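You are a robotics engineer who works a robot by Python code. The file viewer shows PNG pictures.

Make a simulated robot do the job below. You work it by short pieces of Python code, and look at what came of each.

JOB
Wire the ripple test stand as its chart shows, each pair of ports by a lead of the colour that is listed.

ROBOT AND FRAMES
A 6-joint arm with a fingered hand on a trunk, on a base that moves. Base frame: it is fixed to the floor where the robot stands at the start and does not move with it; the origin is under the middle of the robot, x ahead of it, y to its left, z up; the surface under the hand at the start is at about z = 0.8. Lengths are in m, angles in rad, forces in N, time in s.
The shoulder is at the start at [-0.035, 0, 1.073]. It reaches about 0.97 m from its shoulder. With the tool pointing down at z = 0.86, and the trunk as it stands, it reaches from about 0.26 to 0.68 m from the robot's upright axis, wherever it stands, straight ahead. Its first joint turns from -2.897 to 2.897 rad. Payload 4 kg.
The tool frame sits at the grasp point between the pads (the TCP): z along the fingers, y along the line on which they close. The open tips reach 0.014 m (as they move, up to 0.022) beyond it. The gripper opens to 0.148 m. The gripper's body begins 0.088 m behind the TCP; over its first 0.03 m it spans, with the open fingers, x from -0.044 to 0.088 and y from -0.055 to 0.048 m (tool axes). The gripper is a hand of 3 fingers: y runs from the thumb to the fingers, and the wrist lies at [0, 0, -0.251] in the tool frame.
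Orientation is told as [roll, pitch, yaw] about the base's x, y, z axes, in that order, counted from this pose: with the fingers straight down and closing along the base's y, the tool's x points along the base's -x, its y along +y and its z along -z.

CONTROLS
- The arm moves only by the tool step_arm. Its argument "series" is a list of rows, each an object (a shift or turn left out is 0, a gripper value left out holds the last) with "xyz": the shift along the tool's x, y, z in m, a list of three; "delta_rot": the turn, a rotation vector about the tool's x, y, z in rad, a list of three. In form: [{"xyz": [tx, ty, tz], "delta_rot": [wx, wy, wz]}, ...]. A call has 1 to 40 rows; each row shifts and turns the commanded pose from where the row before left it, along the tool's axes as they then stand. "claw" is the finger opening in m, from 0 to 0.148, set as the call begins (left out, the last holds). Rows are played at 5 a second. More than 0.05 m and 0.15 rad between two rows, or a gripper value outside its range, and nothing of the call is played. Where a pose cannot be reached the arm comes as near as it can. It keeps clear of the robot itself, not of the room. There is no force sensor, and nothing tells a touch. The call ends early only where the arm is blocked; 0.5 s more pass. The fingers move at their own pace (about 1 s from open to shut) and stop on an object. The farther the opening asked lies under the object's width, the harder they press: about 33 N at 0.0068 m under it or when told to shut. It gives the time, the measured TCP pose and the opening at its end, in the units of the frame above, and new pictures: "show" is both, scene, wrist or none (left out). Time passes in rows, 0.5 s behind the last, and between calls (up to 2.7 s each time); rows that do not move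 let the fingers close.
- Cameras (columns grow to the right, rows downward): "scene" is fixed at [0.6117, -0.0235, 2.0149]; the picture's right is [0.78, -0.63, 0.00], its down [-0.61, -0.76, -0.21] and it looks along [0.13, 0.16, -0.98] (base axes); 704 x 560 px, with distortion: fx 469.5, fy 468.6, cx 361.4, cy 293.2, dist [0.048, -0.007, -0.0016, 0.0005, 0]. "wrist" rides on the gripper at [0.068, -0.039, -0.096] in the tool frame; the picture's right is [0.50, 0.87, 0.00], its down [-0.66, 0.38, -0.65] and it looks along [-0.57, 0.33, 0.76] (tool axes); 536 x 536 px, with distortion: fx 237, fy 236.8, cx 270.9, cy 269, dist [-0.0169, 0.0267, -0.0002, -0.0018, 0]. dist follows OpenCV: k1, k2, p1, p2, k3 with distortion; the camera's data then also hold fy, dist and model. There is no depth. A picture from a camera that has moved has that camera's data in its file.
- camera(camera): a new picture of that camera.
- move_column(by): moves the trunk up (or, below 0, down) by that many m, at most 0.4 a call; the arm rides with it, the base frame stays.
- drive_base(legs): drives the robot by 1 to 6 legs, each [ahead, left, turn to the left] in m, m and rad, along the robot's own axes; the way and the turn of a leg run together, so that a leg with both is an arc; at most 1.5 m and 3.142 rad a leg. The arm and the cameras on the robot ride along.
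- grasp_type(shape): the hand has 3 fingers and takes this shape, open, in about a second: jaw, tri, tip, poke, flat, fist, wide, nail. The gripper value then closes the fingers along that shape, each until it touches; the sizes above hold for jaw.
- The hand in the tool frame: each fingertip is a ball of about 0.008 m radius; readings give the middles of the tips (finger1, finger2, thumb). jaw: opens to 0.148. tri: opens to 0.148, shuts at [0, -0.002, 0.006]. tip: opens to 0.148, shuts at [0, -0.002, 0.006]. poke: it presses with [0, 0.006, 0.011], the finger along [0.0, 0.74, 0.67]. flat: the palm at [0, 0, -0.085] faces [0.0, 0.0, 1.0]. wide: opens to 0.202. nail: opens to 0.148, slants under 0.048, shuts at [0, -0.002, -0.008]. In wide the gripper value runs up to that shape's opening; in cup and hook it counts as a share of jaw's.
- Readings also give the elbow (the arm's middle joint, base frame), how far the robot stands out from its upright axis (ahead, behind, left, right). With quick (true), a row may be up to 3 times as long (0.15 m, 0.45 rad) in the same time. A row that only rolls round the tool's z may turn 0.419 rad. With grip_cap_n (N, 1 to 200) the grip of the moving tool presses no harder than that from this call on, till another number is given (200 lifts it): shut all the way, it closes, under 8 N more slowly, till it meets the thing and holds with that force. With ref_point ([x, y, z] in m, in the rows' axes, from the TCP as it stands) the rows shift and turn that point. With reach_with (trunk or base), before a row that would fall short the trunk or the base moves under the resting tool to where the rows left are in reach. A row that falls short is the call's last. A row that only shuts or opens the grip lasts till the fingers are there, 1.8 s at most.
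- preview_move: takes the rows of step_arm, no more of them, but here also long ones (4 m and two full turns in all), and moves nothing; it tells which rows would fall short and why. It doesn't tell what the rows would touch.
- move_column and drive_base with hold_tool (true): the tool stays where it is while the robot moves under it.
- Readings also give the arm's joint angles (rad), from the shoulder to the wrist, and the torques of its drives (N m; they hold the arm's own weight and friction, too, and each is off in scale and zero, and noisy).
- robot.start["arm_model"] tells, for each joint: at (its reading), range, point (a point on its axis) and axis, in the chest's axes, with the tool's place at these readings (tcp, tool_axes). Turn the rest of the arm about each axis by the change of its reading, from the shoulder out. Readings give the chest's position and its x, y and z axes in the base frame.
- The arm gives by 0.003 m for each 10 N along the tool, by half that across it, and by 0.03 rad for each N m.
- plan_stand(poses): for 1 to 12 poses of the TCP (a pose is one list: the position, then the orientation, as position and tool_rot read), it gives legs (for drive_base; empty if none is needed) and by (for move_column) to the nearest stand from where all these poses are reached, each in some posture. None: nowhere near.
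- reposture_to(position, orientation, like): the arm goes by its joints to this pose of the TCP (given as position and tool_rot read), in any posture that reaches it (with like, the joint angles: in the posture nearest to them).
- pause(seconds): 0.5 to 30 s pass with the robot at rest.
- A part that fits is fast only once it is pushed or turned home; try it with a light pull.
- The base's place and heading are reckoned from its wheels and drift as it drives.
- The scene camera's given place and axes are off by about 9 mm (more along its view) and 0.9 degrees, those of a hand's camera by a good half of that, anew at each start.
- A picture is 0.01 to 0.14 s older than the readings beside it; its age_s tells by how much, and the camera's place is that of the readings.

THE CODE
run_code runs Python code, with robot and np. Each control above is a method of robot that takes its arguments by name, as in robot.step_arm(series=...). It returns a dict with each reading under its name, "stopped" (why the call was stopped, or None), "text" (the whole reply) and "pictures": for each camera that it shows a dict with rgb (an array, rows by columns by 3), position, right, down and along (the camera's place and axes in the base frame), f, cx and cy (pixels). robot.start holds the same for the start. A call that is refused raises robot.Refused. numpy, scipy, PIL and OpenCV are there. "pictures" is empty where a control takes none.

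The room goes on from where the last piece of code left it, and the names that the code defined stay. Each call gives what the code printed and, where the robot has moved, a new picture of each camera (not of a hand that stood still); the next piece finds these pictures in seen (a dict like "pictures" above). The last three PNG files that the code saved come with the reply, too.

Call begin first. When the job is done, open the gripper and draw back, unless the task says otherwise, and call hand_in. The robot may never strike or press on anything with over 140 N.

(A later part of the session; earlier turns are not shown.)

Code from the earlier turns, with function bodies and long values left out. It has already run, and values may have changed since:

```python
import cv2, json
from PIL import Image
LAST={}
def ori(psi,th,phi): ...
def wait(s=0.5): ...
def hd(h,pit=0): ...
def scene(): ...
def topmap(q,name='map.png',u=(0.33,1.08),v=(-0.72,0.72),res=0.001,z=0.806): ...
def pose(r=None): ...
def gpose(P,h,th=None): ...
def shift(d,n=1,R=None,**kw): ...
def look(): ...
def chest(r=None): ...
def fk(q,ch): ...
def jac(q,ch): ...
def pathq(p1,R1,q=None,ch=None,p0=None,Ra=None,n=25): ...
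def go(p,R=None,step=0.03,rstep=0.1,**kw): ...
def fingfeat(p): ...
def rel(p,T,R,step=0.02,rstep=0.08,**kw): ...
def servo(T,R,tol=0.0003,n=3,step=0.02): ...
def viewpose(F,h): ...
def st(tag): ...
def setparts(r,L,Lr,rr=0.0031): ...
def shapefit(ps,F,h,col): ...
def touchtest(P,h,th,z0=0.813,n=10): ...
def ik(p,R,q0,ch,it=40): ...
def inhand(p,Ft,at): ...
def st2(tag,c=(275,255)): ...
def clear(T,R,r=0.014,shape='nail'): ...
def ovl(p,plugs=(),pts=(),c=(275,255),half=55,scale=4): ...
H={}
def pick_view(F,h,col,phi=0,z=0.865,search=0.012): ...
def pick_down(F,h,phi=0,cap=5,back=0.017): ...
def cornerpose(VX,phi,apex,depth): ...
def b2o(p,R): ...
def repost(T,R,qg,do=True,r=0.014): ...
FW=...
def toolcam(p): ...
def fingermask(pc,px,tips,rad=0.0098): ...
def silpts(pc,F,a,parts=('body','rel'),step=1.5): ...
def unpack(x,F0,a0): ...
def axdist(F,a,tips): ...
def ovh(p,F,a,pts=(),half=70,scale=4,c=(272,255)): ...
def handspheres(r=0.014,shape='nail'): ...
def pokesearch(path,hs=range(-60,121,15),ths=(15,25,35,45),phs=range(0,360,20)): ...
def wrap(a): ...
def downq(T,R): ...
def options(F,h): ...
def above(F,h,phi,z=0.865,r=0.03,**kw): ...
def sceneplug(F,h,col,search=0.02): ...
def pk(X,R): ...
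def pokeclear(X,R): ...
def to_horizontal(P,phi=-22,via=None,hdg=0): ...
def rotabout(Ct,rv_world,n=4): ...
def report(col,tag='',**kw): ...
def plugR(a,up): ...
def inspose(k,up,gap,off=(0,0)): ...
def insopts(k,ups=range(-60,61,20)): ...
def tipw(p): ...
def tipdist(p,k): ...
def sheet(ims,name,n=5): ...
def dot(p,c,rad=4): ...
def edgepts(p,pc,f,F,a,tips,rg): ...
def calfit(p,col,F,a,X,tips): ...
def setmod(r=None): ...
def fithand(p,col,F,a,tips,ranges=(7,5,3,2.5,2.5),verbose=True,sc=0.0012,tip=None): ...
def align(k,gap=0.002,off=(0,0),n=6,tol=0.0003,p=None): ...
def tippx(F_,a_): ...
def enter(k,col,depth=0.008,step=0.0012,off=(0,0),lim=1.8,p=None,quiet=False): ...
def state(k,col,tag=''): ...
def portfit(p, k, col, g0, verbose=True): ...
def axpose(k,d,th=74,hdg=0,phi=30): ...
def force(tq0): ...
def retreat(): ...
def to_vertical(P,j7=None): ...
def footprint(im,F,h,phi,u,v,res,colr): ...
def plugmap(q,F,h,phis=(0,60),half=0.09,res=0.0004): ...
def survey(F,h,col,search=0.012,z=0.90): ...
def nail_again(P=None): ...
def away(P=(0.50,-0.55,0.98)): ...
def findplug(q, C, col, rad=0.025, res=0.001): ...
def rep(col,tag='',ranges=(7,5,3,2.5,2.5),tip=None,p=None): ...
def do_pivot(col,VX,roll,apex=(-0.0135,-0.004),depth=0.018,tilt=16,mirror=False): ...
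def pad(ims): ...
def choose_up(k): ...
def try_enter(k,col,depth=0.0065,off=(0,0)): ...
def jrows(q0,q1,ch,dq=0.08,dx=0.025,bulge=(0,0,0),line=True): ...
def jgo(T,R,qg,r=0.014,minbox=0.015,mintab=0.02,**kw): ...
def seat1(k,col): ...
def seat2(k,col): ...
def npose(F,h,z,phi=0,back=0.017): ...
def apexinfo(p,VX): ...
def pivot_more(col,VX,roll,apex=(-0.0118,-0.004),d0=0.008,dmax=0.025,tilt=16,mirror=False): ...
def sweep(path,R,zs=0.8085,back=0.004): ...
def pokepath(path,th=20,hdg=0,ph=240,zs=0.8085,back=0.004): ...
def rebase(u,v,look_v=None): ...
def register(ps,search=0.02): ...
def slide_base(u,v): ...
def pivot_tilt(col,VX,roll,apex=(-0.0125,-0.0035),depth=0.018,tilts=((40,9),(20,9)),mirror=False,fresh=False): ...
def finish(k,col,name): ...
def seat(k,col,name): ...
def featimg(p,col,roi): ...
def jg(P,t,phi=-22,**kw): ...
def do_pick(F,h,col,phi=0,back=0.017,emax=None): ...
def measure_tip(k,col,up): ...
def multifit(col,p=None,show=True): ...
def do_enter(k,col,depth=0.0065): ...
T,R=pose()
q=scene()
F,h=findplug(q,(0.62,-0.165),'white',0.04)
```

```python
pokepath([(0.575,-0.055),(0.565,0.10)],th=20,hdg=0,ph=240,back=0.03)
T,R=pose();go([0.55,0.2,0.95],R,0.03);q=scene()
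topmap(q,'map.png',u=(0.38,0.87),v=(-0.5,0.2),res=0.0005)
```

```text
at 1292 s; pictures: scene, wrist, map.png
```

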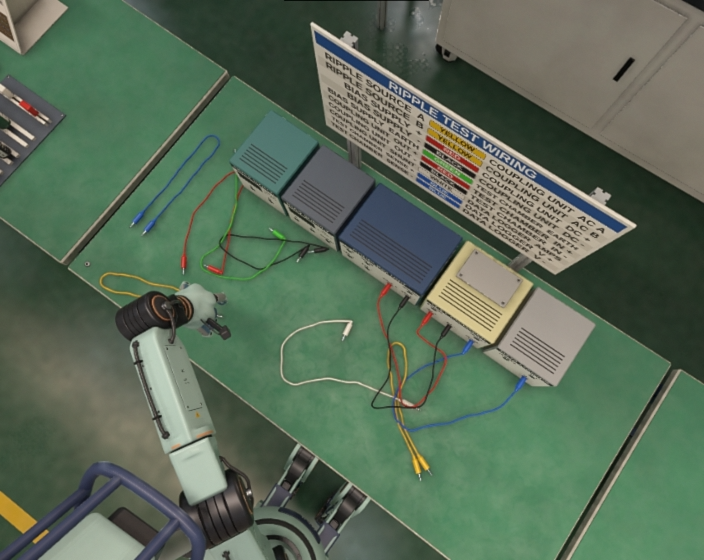

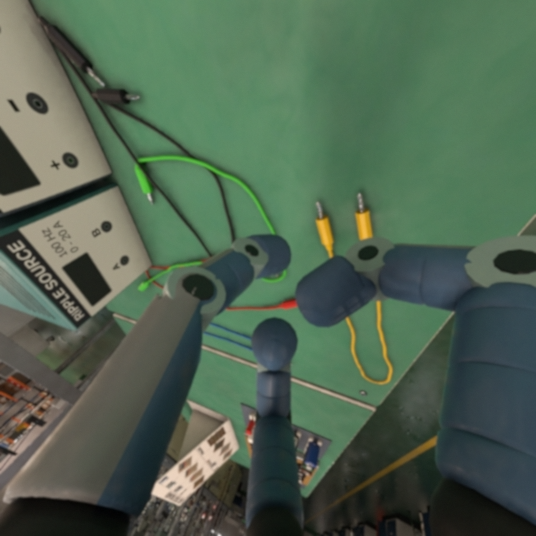

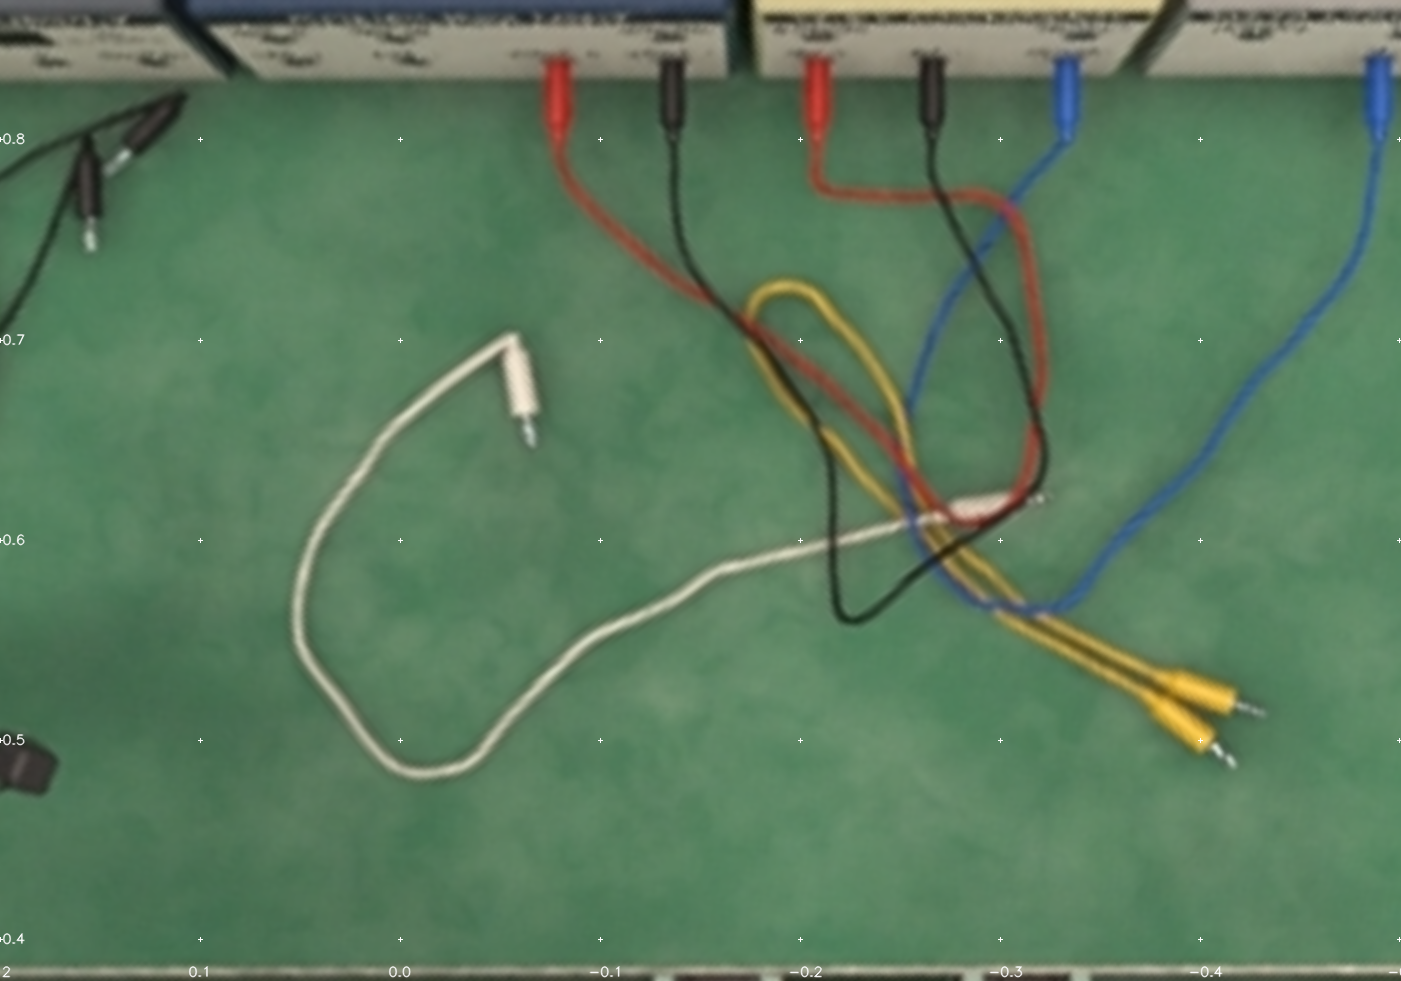

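```python
pokepath([(0.652,-0.040),(0.654,-0.070),(0.668,-0.094),(0.690,-0.104),(0.708,-0.104)],th=20,hdg=0,ph=240,back=0.004)
T,R=pose();go([0.55,0.16,0.95],R,0.03);q=scene()
topmap(q,'map.png',u=(0.38,0.87),v=(-0.5,0.2),res=0.0005)
```

```text
at 1306 s; pictures: scene, wrist, map.png
```

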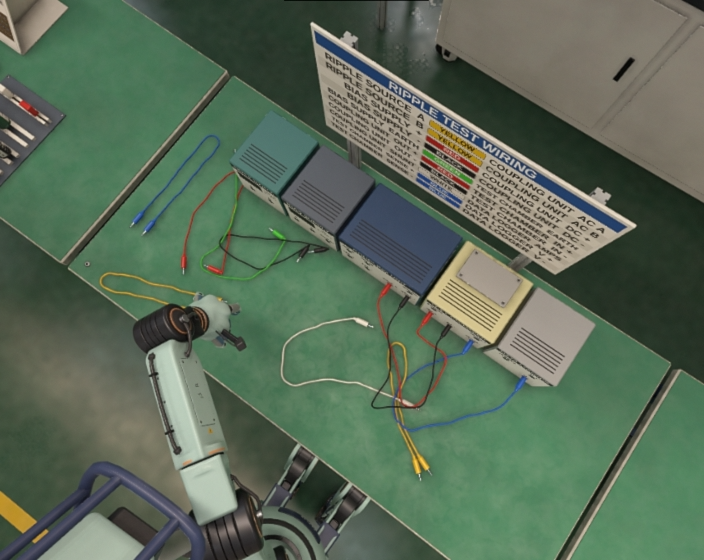

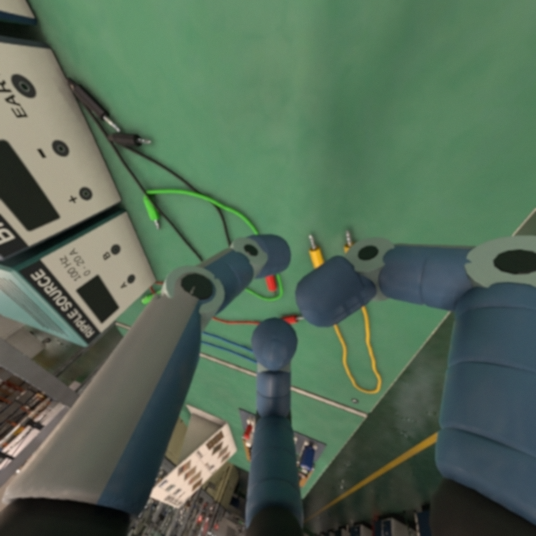

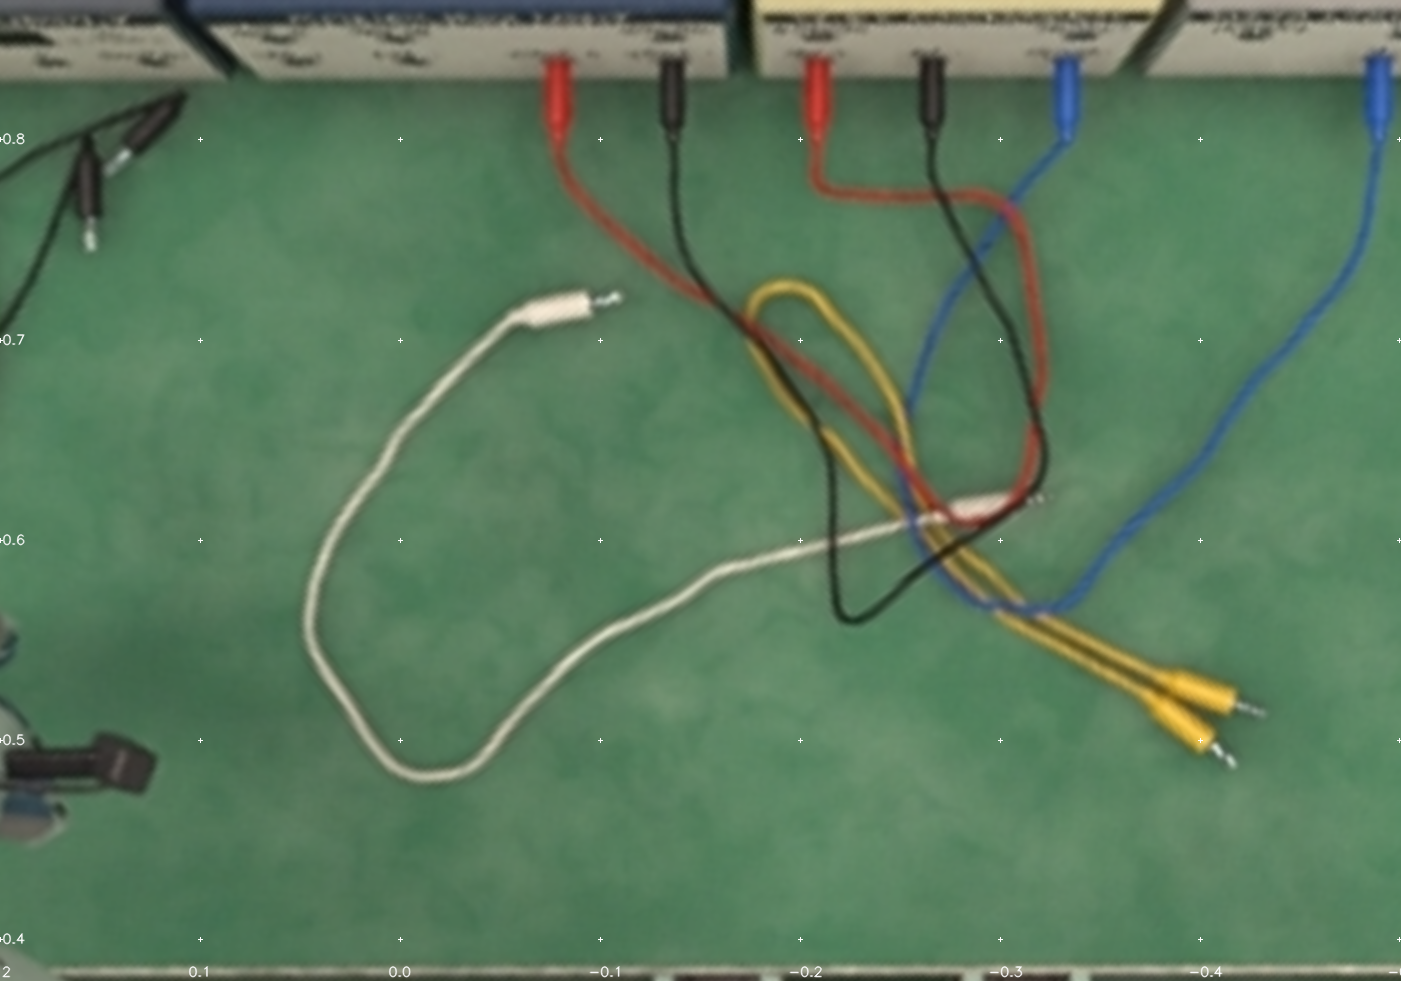

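```python
pokepath([(0.55,0.022),(0.50,0.135)],th=20,hdg=0,ph=240,back=0.03)
T,R=pose();go([0.52,0.2,0.95],R,0.03);q=scene()
topmap(q,'map.png',u=(0.38,0.87),v=(-0.5,0.2),res=0.0005)
F,h=findplug(q,(0.67,-0.01),'white',0.05);options(F,h)
```

```text
found [0.6614 0.0086 0.805 ] -134 0.19
0 clear 0.1094 16 J7 -1.85 J4 0.99 err 0.0
60 clear 0.0718 42 J7 -2.91 J4 0.97 err 0.0
180 clear 0.0908 4 J7 1.28 J4 0.97 err 0.0
240 clear 0.1094 10 J7 0.25 J4 0.99 err 0.0
at 1318 s; pictures: scene, wrist, map.png
```

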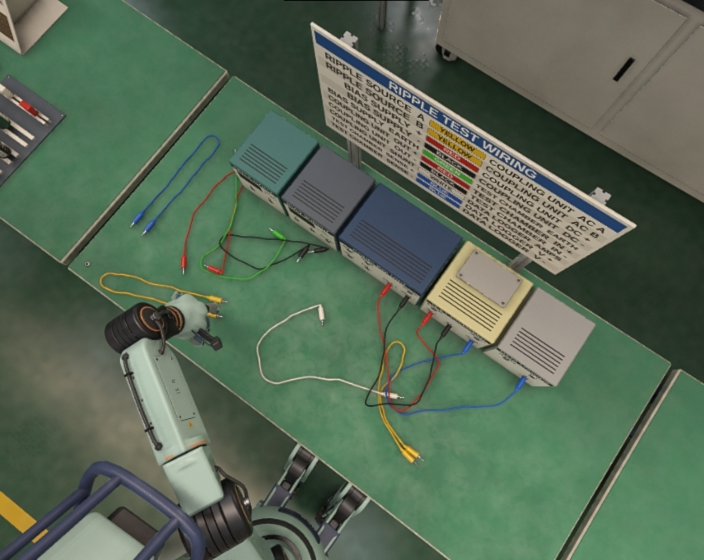

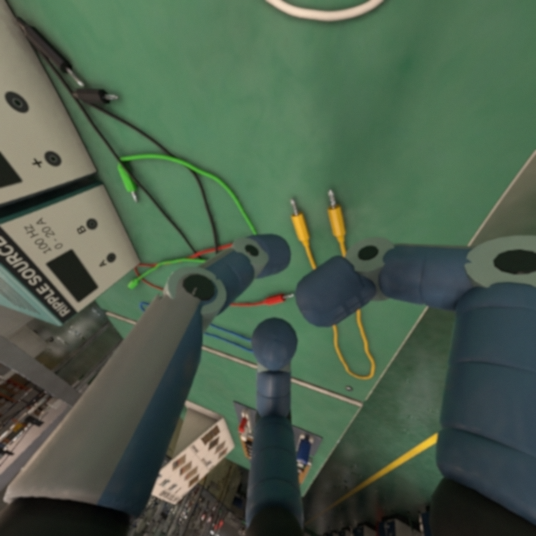

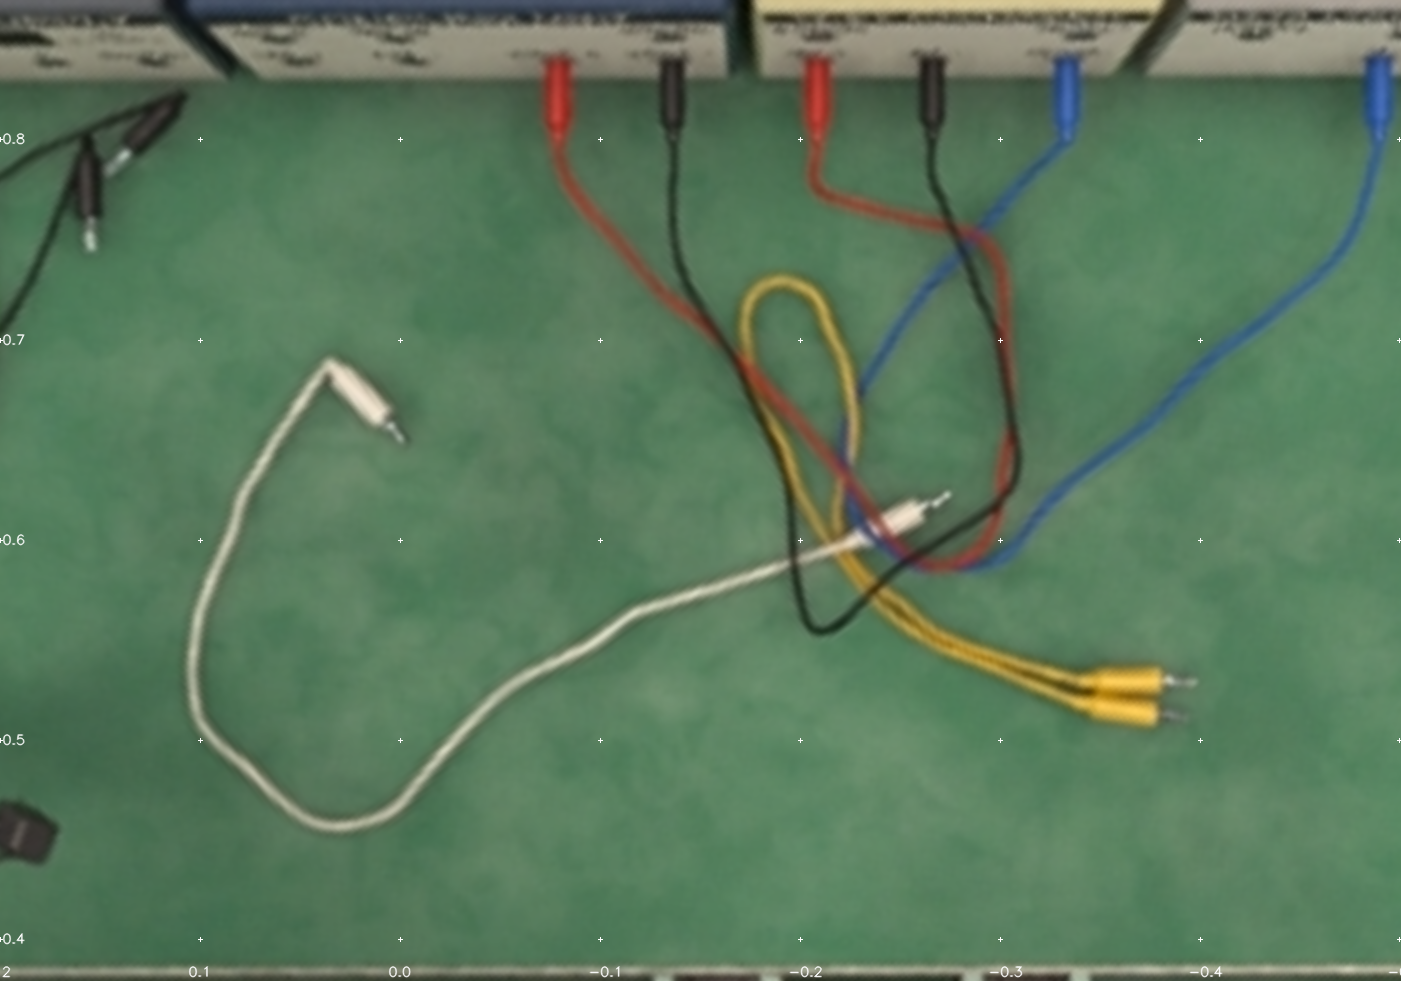

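```python
def swing(Hg,a0,a1,r=0.048,n=None,**kw):
    n=n or max(2,int(abs(a1-a0)/22)+2);P=[tuple((np.r_[Hg,0]+r*hd(a))[:2]) for a in np.linspace(a0,a1,n)]
    kw={'th':20,'hdg':0,'ph':240,'back':0.004,**kw};pokepath(P,**kw)
for hh in(-45,-35,-25):
    print(hh);options(np.r_[0.692,0.036,0.805]+0.04*hd(hh),hh)
swing((0.688,0.036),198,305)
T,R=pose();go([0.52,0.2,0.95],R,0.03);q=scene()
F,h=findplug(q,(0.705,0.02),'white',0.05);options(F,h)
Image.fromarray(plugmap(q,F,h,phis=(0,),half=0.14)).save('pm.png')
```

```text
-45
0 clear 0.0228 42 J7 2.84 J4 0.76 err 0.0
60 clear 0.0376 42 J7 1.79 J4 0.68 err 0.0
180 clear 0.0554 10 J7 -0.3 J4 0.68 err 0.0
240 clear 0.0751 10 J7 -1.35 J4 0.76 err 0.0
-35
0 clear 0.0172 42 J7 2.66 J4 0.72 err 0.0
60 clear 0.0463 42 J7 1.62 J4 0.64 err 0.0
180 clear 0.0517 10 J7 -0.47 J4 0.64 err 0.0
240 clear 0.0736 25 J7 -1.52 J4 0.72 err 0.0
-25
0 clear 0.0145 42 J7 2.49 J4 0.68 err 0.0
60 clear 0.0503 4 J7 1.45 J4 0.61 err 0.0
180 clear 0.0503 10 J7 -0.64 J4 0.61 err 0.0
240 clear 0.071 25 J7 -1.7 J4 0.68 err 0.0
found [0.7222 0.0102 0.805 ] -54 0.14
0 clear 0.0235 42 J7 3.0 J4 0.71 err 0.0
60 clear 0.0252 42 J7 1.95 J4 0.62 err 0.0
180 clear 0.0539 10 J7 -0.15 J4 0.62 err 0.0
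240 clear 0.0661 10 J7 -1.19 J4 0.71 err 0.0
at 1332 s; pictures: scene, wrist, pm.png
```

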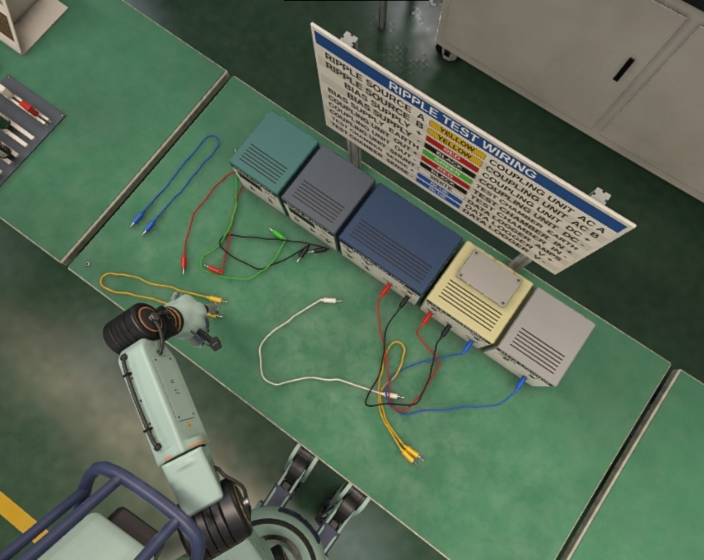

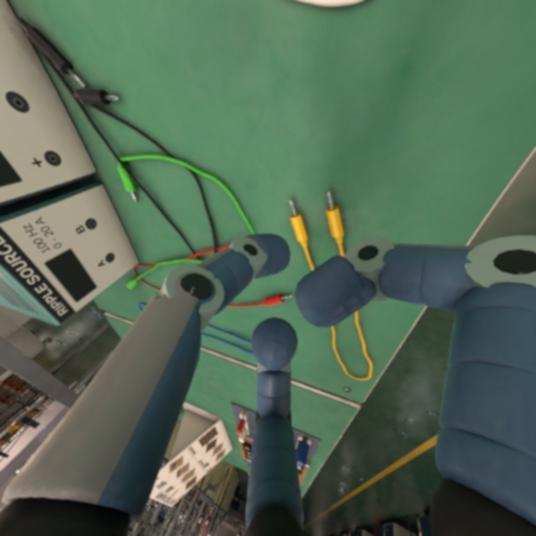

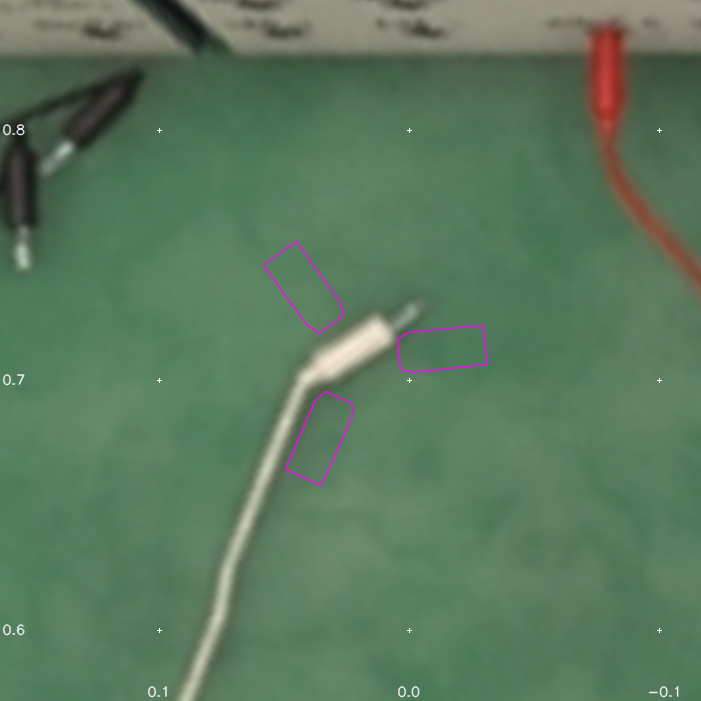

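```python
Hg=(F-0.0405*hd(h))[:2];swing(Hg,h-25,h+2,r=0.05)
T,R=pose();go([0.55,0.16,0.95],R,0.03);q=scene()
F,h=findplug(q,(0.715,0.025),'white',0.04);options(F,h)
Image.fromarray(plugmap(q,F,h,phis=(0,),half=0.1)).save('pm.png')
T,R=npose(F,h,0.80,0);q1,e=downq(T,R)
if abs(q1[6])<2.9 and clear(T,R,0.023)[0]>0.008:
    o=do_pick(F,h,'white',0,emax=0.3);shift([0,0,0.03],3);p=rep('white','held');o.append(ovh(p,H['Ft'],H['at'],half=55,scale=3,c=(275,258)));sheet(o,'pick.png',4)
```

```text
found [0.7285 0.0178 0.805 ] -38 0.1
0 clear 0.0136 42 J7 2.72 J4 0.65 err 0.0
60 clear 0.0385 42 J7 1.67 J4 0.56 err 0.0
180 clear 0.0476 10 J7 -0.42 J4 0.56 err 0.0
240 clear 0.0697 25 J7 -1.47 J4 0.65 err 0.0
plug [0.7267 0.0157 0.805 ] -40.4 res 0.104 moved [-0.0018 -0.0022] ports 0 clear 0.0156
down [0.0002 0.0013 0.0012] [ 0.0177 -0.0029 -0.0052]
held 0.0164 [[0.0113, 0.0071, -0.0095], [-0.0123, 0.0072, -0.009], [0.0005, -0.0174, -0.0077]]
held F [15.9 -5.1 -9. ] beta 100 az -6 cross [17.5 -5.3] ahead -1.7 mad 0.42 0.96 open 0.0165 ports 0
at 1365 s; pictures: scene, wrist, pm.png, pick.png
```

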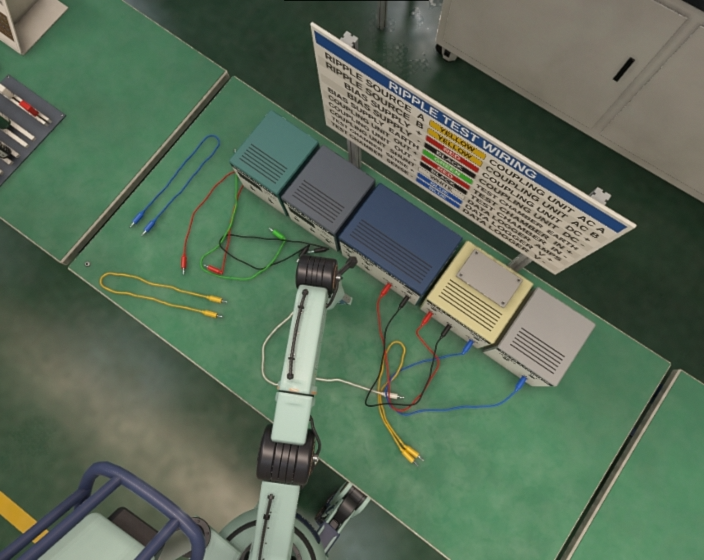

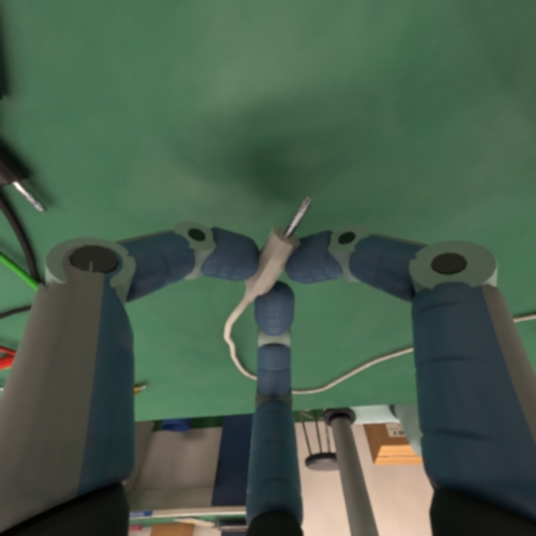

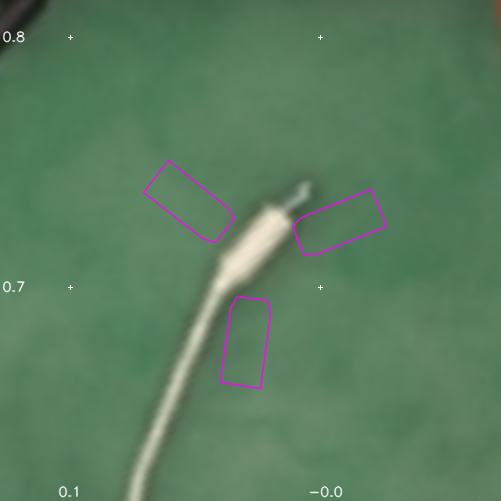

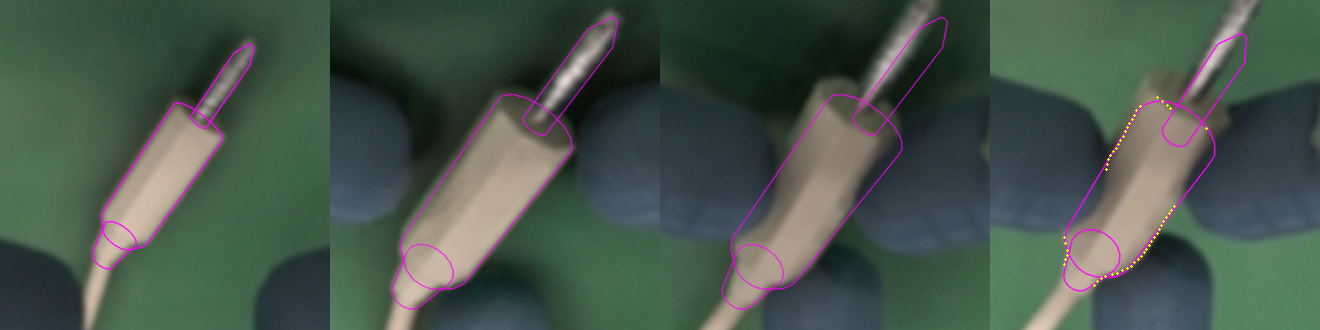

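```python
ims=[];F0,a0=np.array([.020,-.005,-.008]),np.array([1,-.05,0.])
for w in[(2.0,-2.0,0),(2.0,-1.4,-0.4),(1.6,-1.0,0.0)]:
    FW['white']=w;H['Ft'],H['at']=F0.copy(),a0.copy();p=rep('white',str(w),p=p);ims.append(ovh(p,H['Ft'],H['at'],half=66,scale=4,c=(275,255)))
sheet(ims,'h.png',3)
```

```text
(2.0, -2.0, 0) F [21.6 -6.4 -9. ] beta 90 az -4 cross [23.4 -6.5] ahead -1.8 mad 0.29 0.94 open 0.0165 ports 0
(2.0, -1.4, -0.4) F [ 22.1  -6.9 -10.2] beta 92 az -5 cross [27.7 -7.4] ahead -5.6 mad 0.34 0.99 open 0.0165 ports 0
(1.6, -1.0, 0.0) F [21.1 -5.2 -7.4] beta 89 az -3 cross [17.4 -5. ] ahead 3.6 mad 0.42 0.88 open 0.0165 ports 0
at 1365 s; pictures: h.png
```

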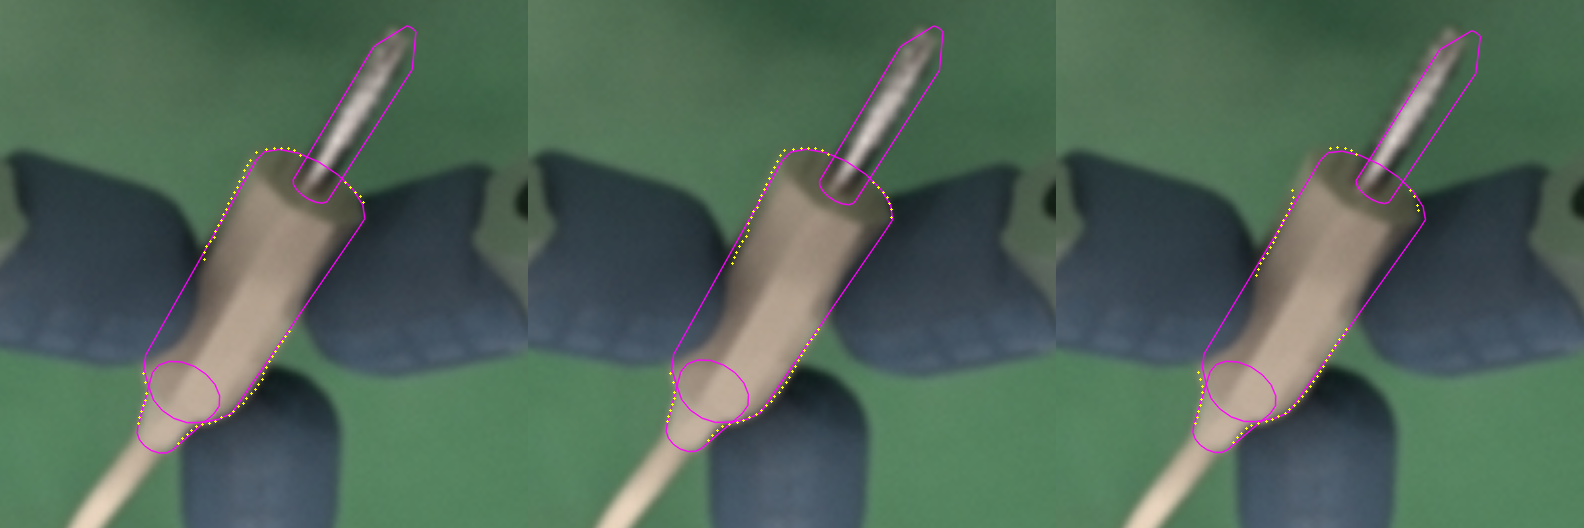

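```python
FW['white']=(2.0,-2.0,0);H['Ft'],H['at']=np.array([.0216,-.0064,-.009]),np.array([1,-.07,0.])
to_horizontal([0.65,-0.05,1.15],phi=-22,via=[0.65,-0.02,0.95]);ims=[]
for P,t in [((0.64,-0.05,1.27),100),((0.63,-0.07,1.38),105)]:
    jg(P,t);wait();print(LAST['opening'],LAST['joint angles']);ims.append(cv2.resize(scene()['rgb'][250:500,230:530],(900,750),interpolation=cv2.INTER_CUBIC))
Image.fromarray(np.hstack(ims)).save('s.png')
```

```text
0.0165 [-0.85, -0.302, 0.0, 1.815, 1.072, -0.883, 0.665]
0.0165 [-0.874, -0.314, 0.0, 1.648, 1.134, -0.846, 0.492]
at 1380 s; pictures: scene, wrist, s.png
```

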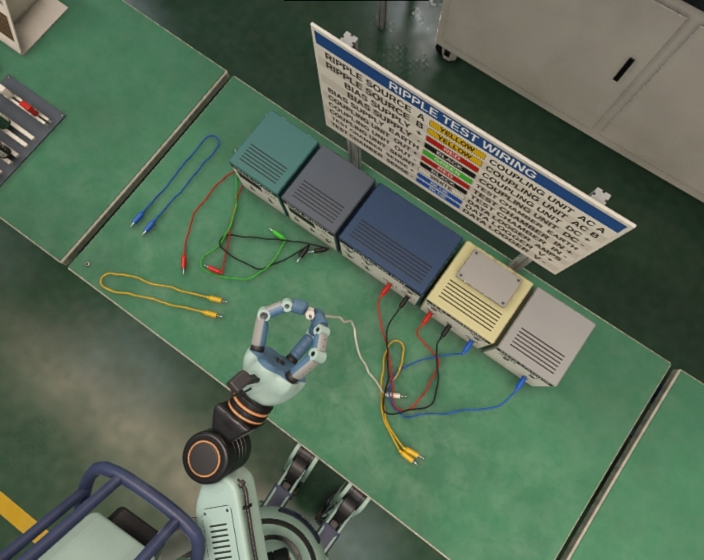

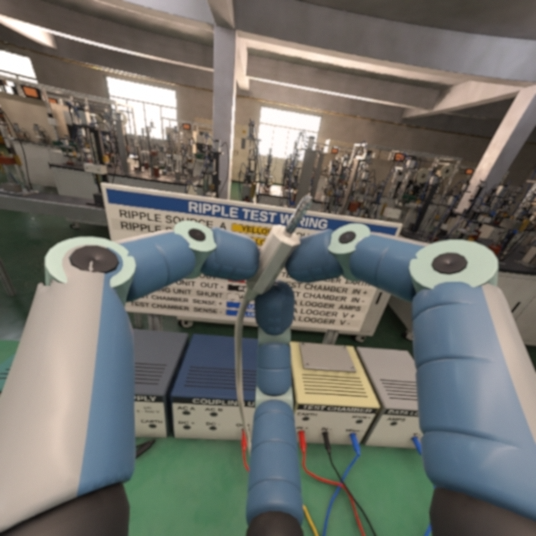

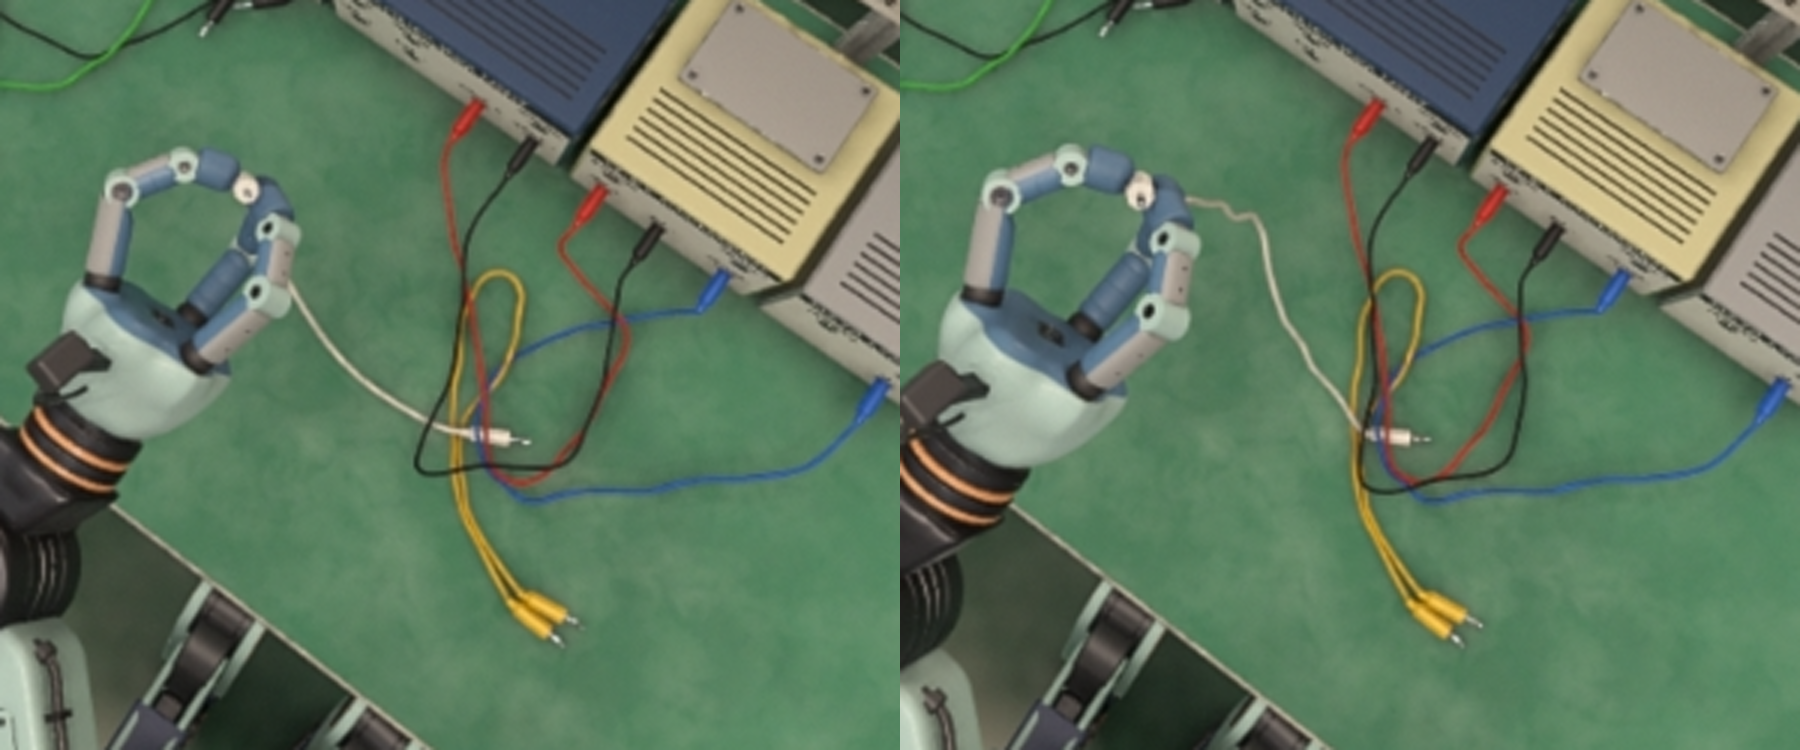

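```python
ims=[]
for P,t in [((0.62,-0.08,1.47),110),((0.62,-0.06,1.54),115)]:
    q1,e=ik(np.array(P),ori(0,t,-22),np.array(LAST['joint angles']),chest());print(q1.round(2),e)
    go(P,ori(0,t,-22),0.012);wait();print(LAST['opening'],LAST['joint angles']);ims.append(cv2.resize(scene()['rgb'][250:500,200:500],(900,750),interpolation=cv2.INTER_CUBIC))
Image.fromarray(np.hstack(ims)).save('s.png')
```

```text
[-0.92 -0.27  0.    1.32  1.23 -0.77  0.21] 1.0729524520643468e-06
goto err [ 0.0131  0.0161 -0.1216] 0.114
0.016 [-0.874, -0.314, 0.0, 1.648, 1.134, -0.846, 0.492]
[-0.99 -0.13  0.    1.    1.26 -0.74  0.03] 1.4657644722228411e-06
goto err [ 0.0131 -0.0039 -0.1916] 0.201
0.0164 [-0.874, -0.314, 0.0, 1.648, 1.134, -0.846, 0.492]
at 1384 s; pictures: scene, wrist, s.png
```

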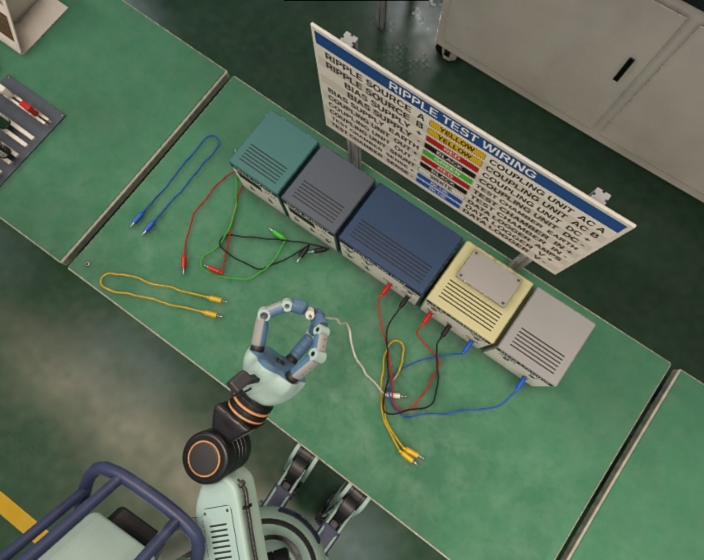

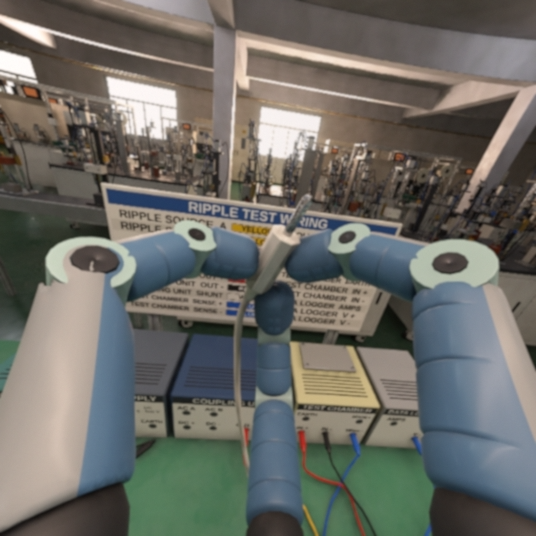

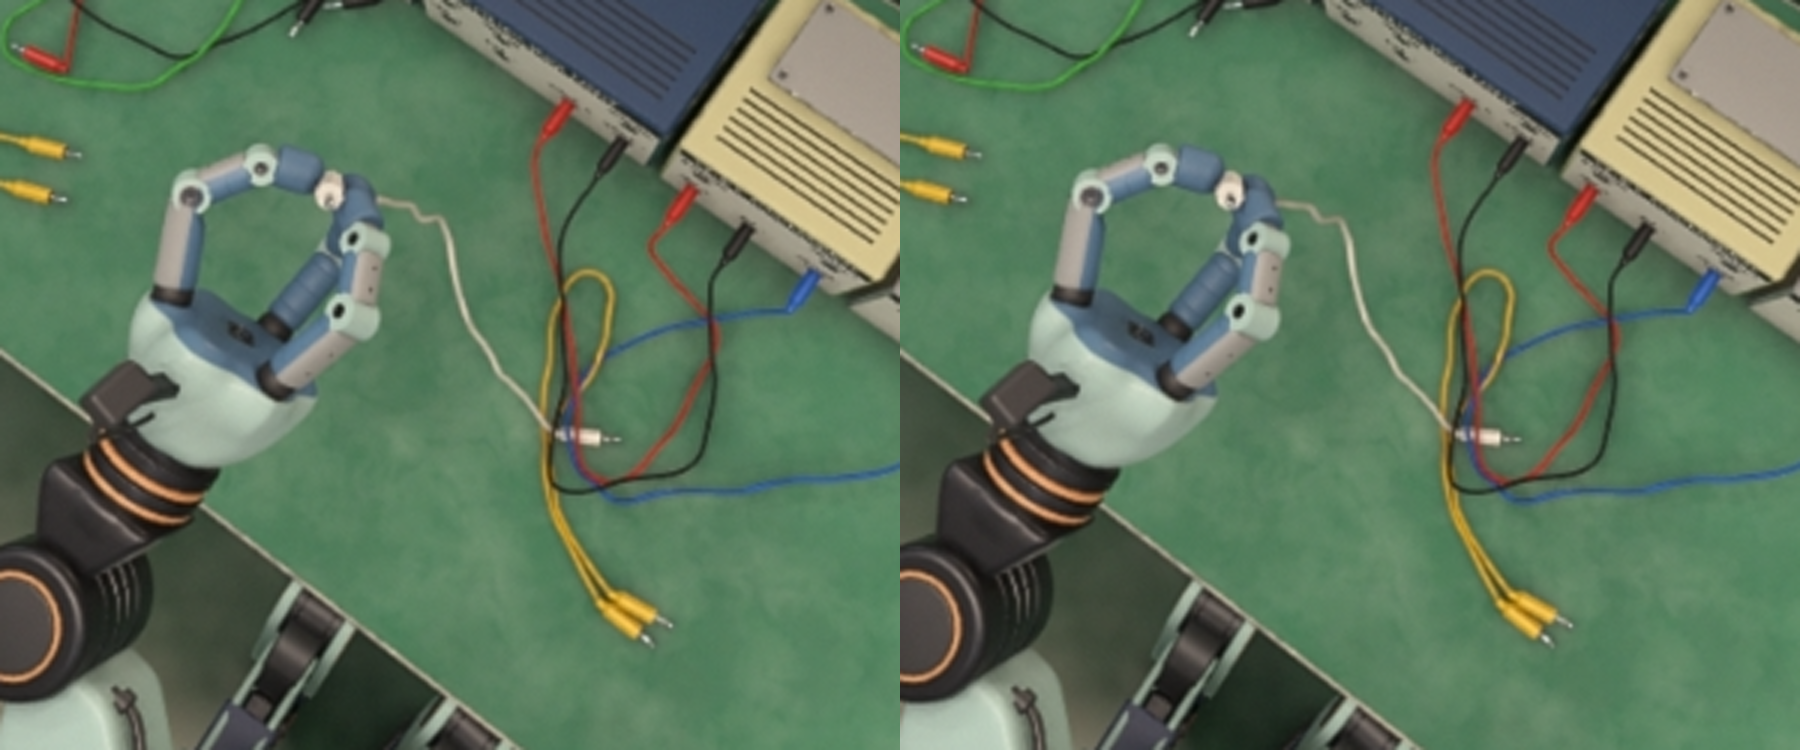

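```python
print(LAST.get('text'));print(pose()[0])
r=robot.preview_move(series=[{'xyz':[0.05,0,0]},{'xyz':[0.05,0,0]}]);print(r['text'])
```

```text
clock: 1383.6
position: [0.6305, 0.0969, 1.3484]
tool_rot: [-2.139, 1.123, 1.292]
opening: 0.0164
shape: nail
fingertips: [[0.0121, 0.0075, -0.0087], [-0.0133, 0.0073, -0.0086], [0.0005, -0.0178, -0.0082]]
joint angles: [-0.874, -0.314, 0.0, 1.648, 1.134, -0.846, 0.492]
joint torques: [-0.38, -7.1, -0.01, -8.2, -0.72, -0.36, -0.03]
elbow: [0.229, -0.264, 1.2255]
trunk travel left (down, up): [-0.009, 0.307]
robot x, y, heading: [0.1873, -0.2068, 0.245]
stands out: [0.51, 0.308, 0.331, 0.26]
chest position: [0.1475, -0.2186, 0.8634]
chest axes: [[0.9415, 0.2333, -0.2432], [-0.2406, 0.9706, 0.0], [0.2361, 0.0585, 0.97]]
[ 0.6331 -0.0639  1.3484]
would fall short: row 1, 2 (row 1: the arm would meet the robot's body; short by 0.05 m and 0.0 rad; another posture of the arm reaches the last pose; with reach_with the robot looks for a place from which the rows are in reach)
fingertips at the last pose, as now bent (base frame): [[0.612, 0.041, 1.444], [0.615, 0.052, 1.421], [0.607, 0.068, 1.442]]
at 1384 s; pictures: scene, wrist
```

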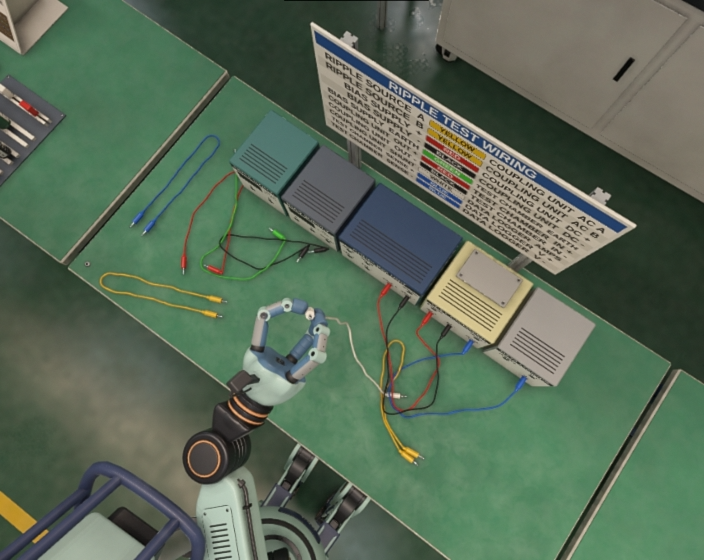

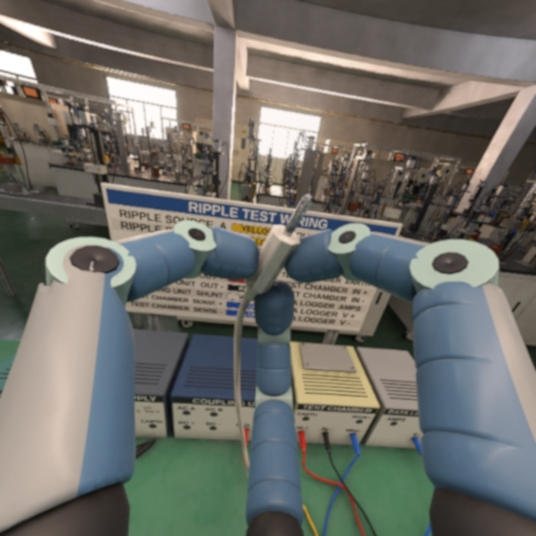

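```python
ims=[]
for P,t in [((0.68,-0.10,1.37),105),((0.68,-0.12,1.47),110),((0.67,-0.10,1.54),115)]:
    q1,e=ik(np.array(P),ori(0,t,-22),np.array(LAST['joint angles']),chest());print(q1.round(2),e)
    go(P,ori(0,t,-22),0.012);wait();print(LAST['opening'],pose()[0]);ims.append(cv2.resize(scene()['rgb'][250:500,200:500],(900,750),interpolation=cv2.INTER_CUBIC))
Image.fromarray(np.hstack(ims[1:])).save('s.png')
```

```text
[-0.65 -0.27  0.    1.53  1.13 -0.62  0.56] 7.752469894273522e-05
0.0163 [ 0.6806 -0.0995  1.3688]
[-0.61 -0.21  0.    1.21  1.35 -0.5   0.27] 1.6827111726184133e-06
0.0163 [ 0.6794 -0.1215  1.4707]
[-0.72 -0.09  0.    0.91  1.45 -0.53  0.02] 1.934373387095786e-06
0.0163 [ 0.6712 -0.1001  1.54  ]
at 1391 s; pictures: scene, wrist, s.png
```

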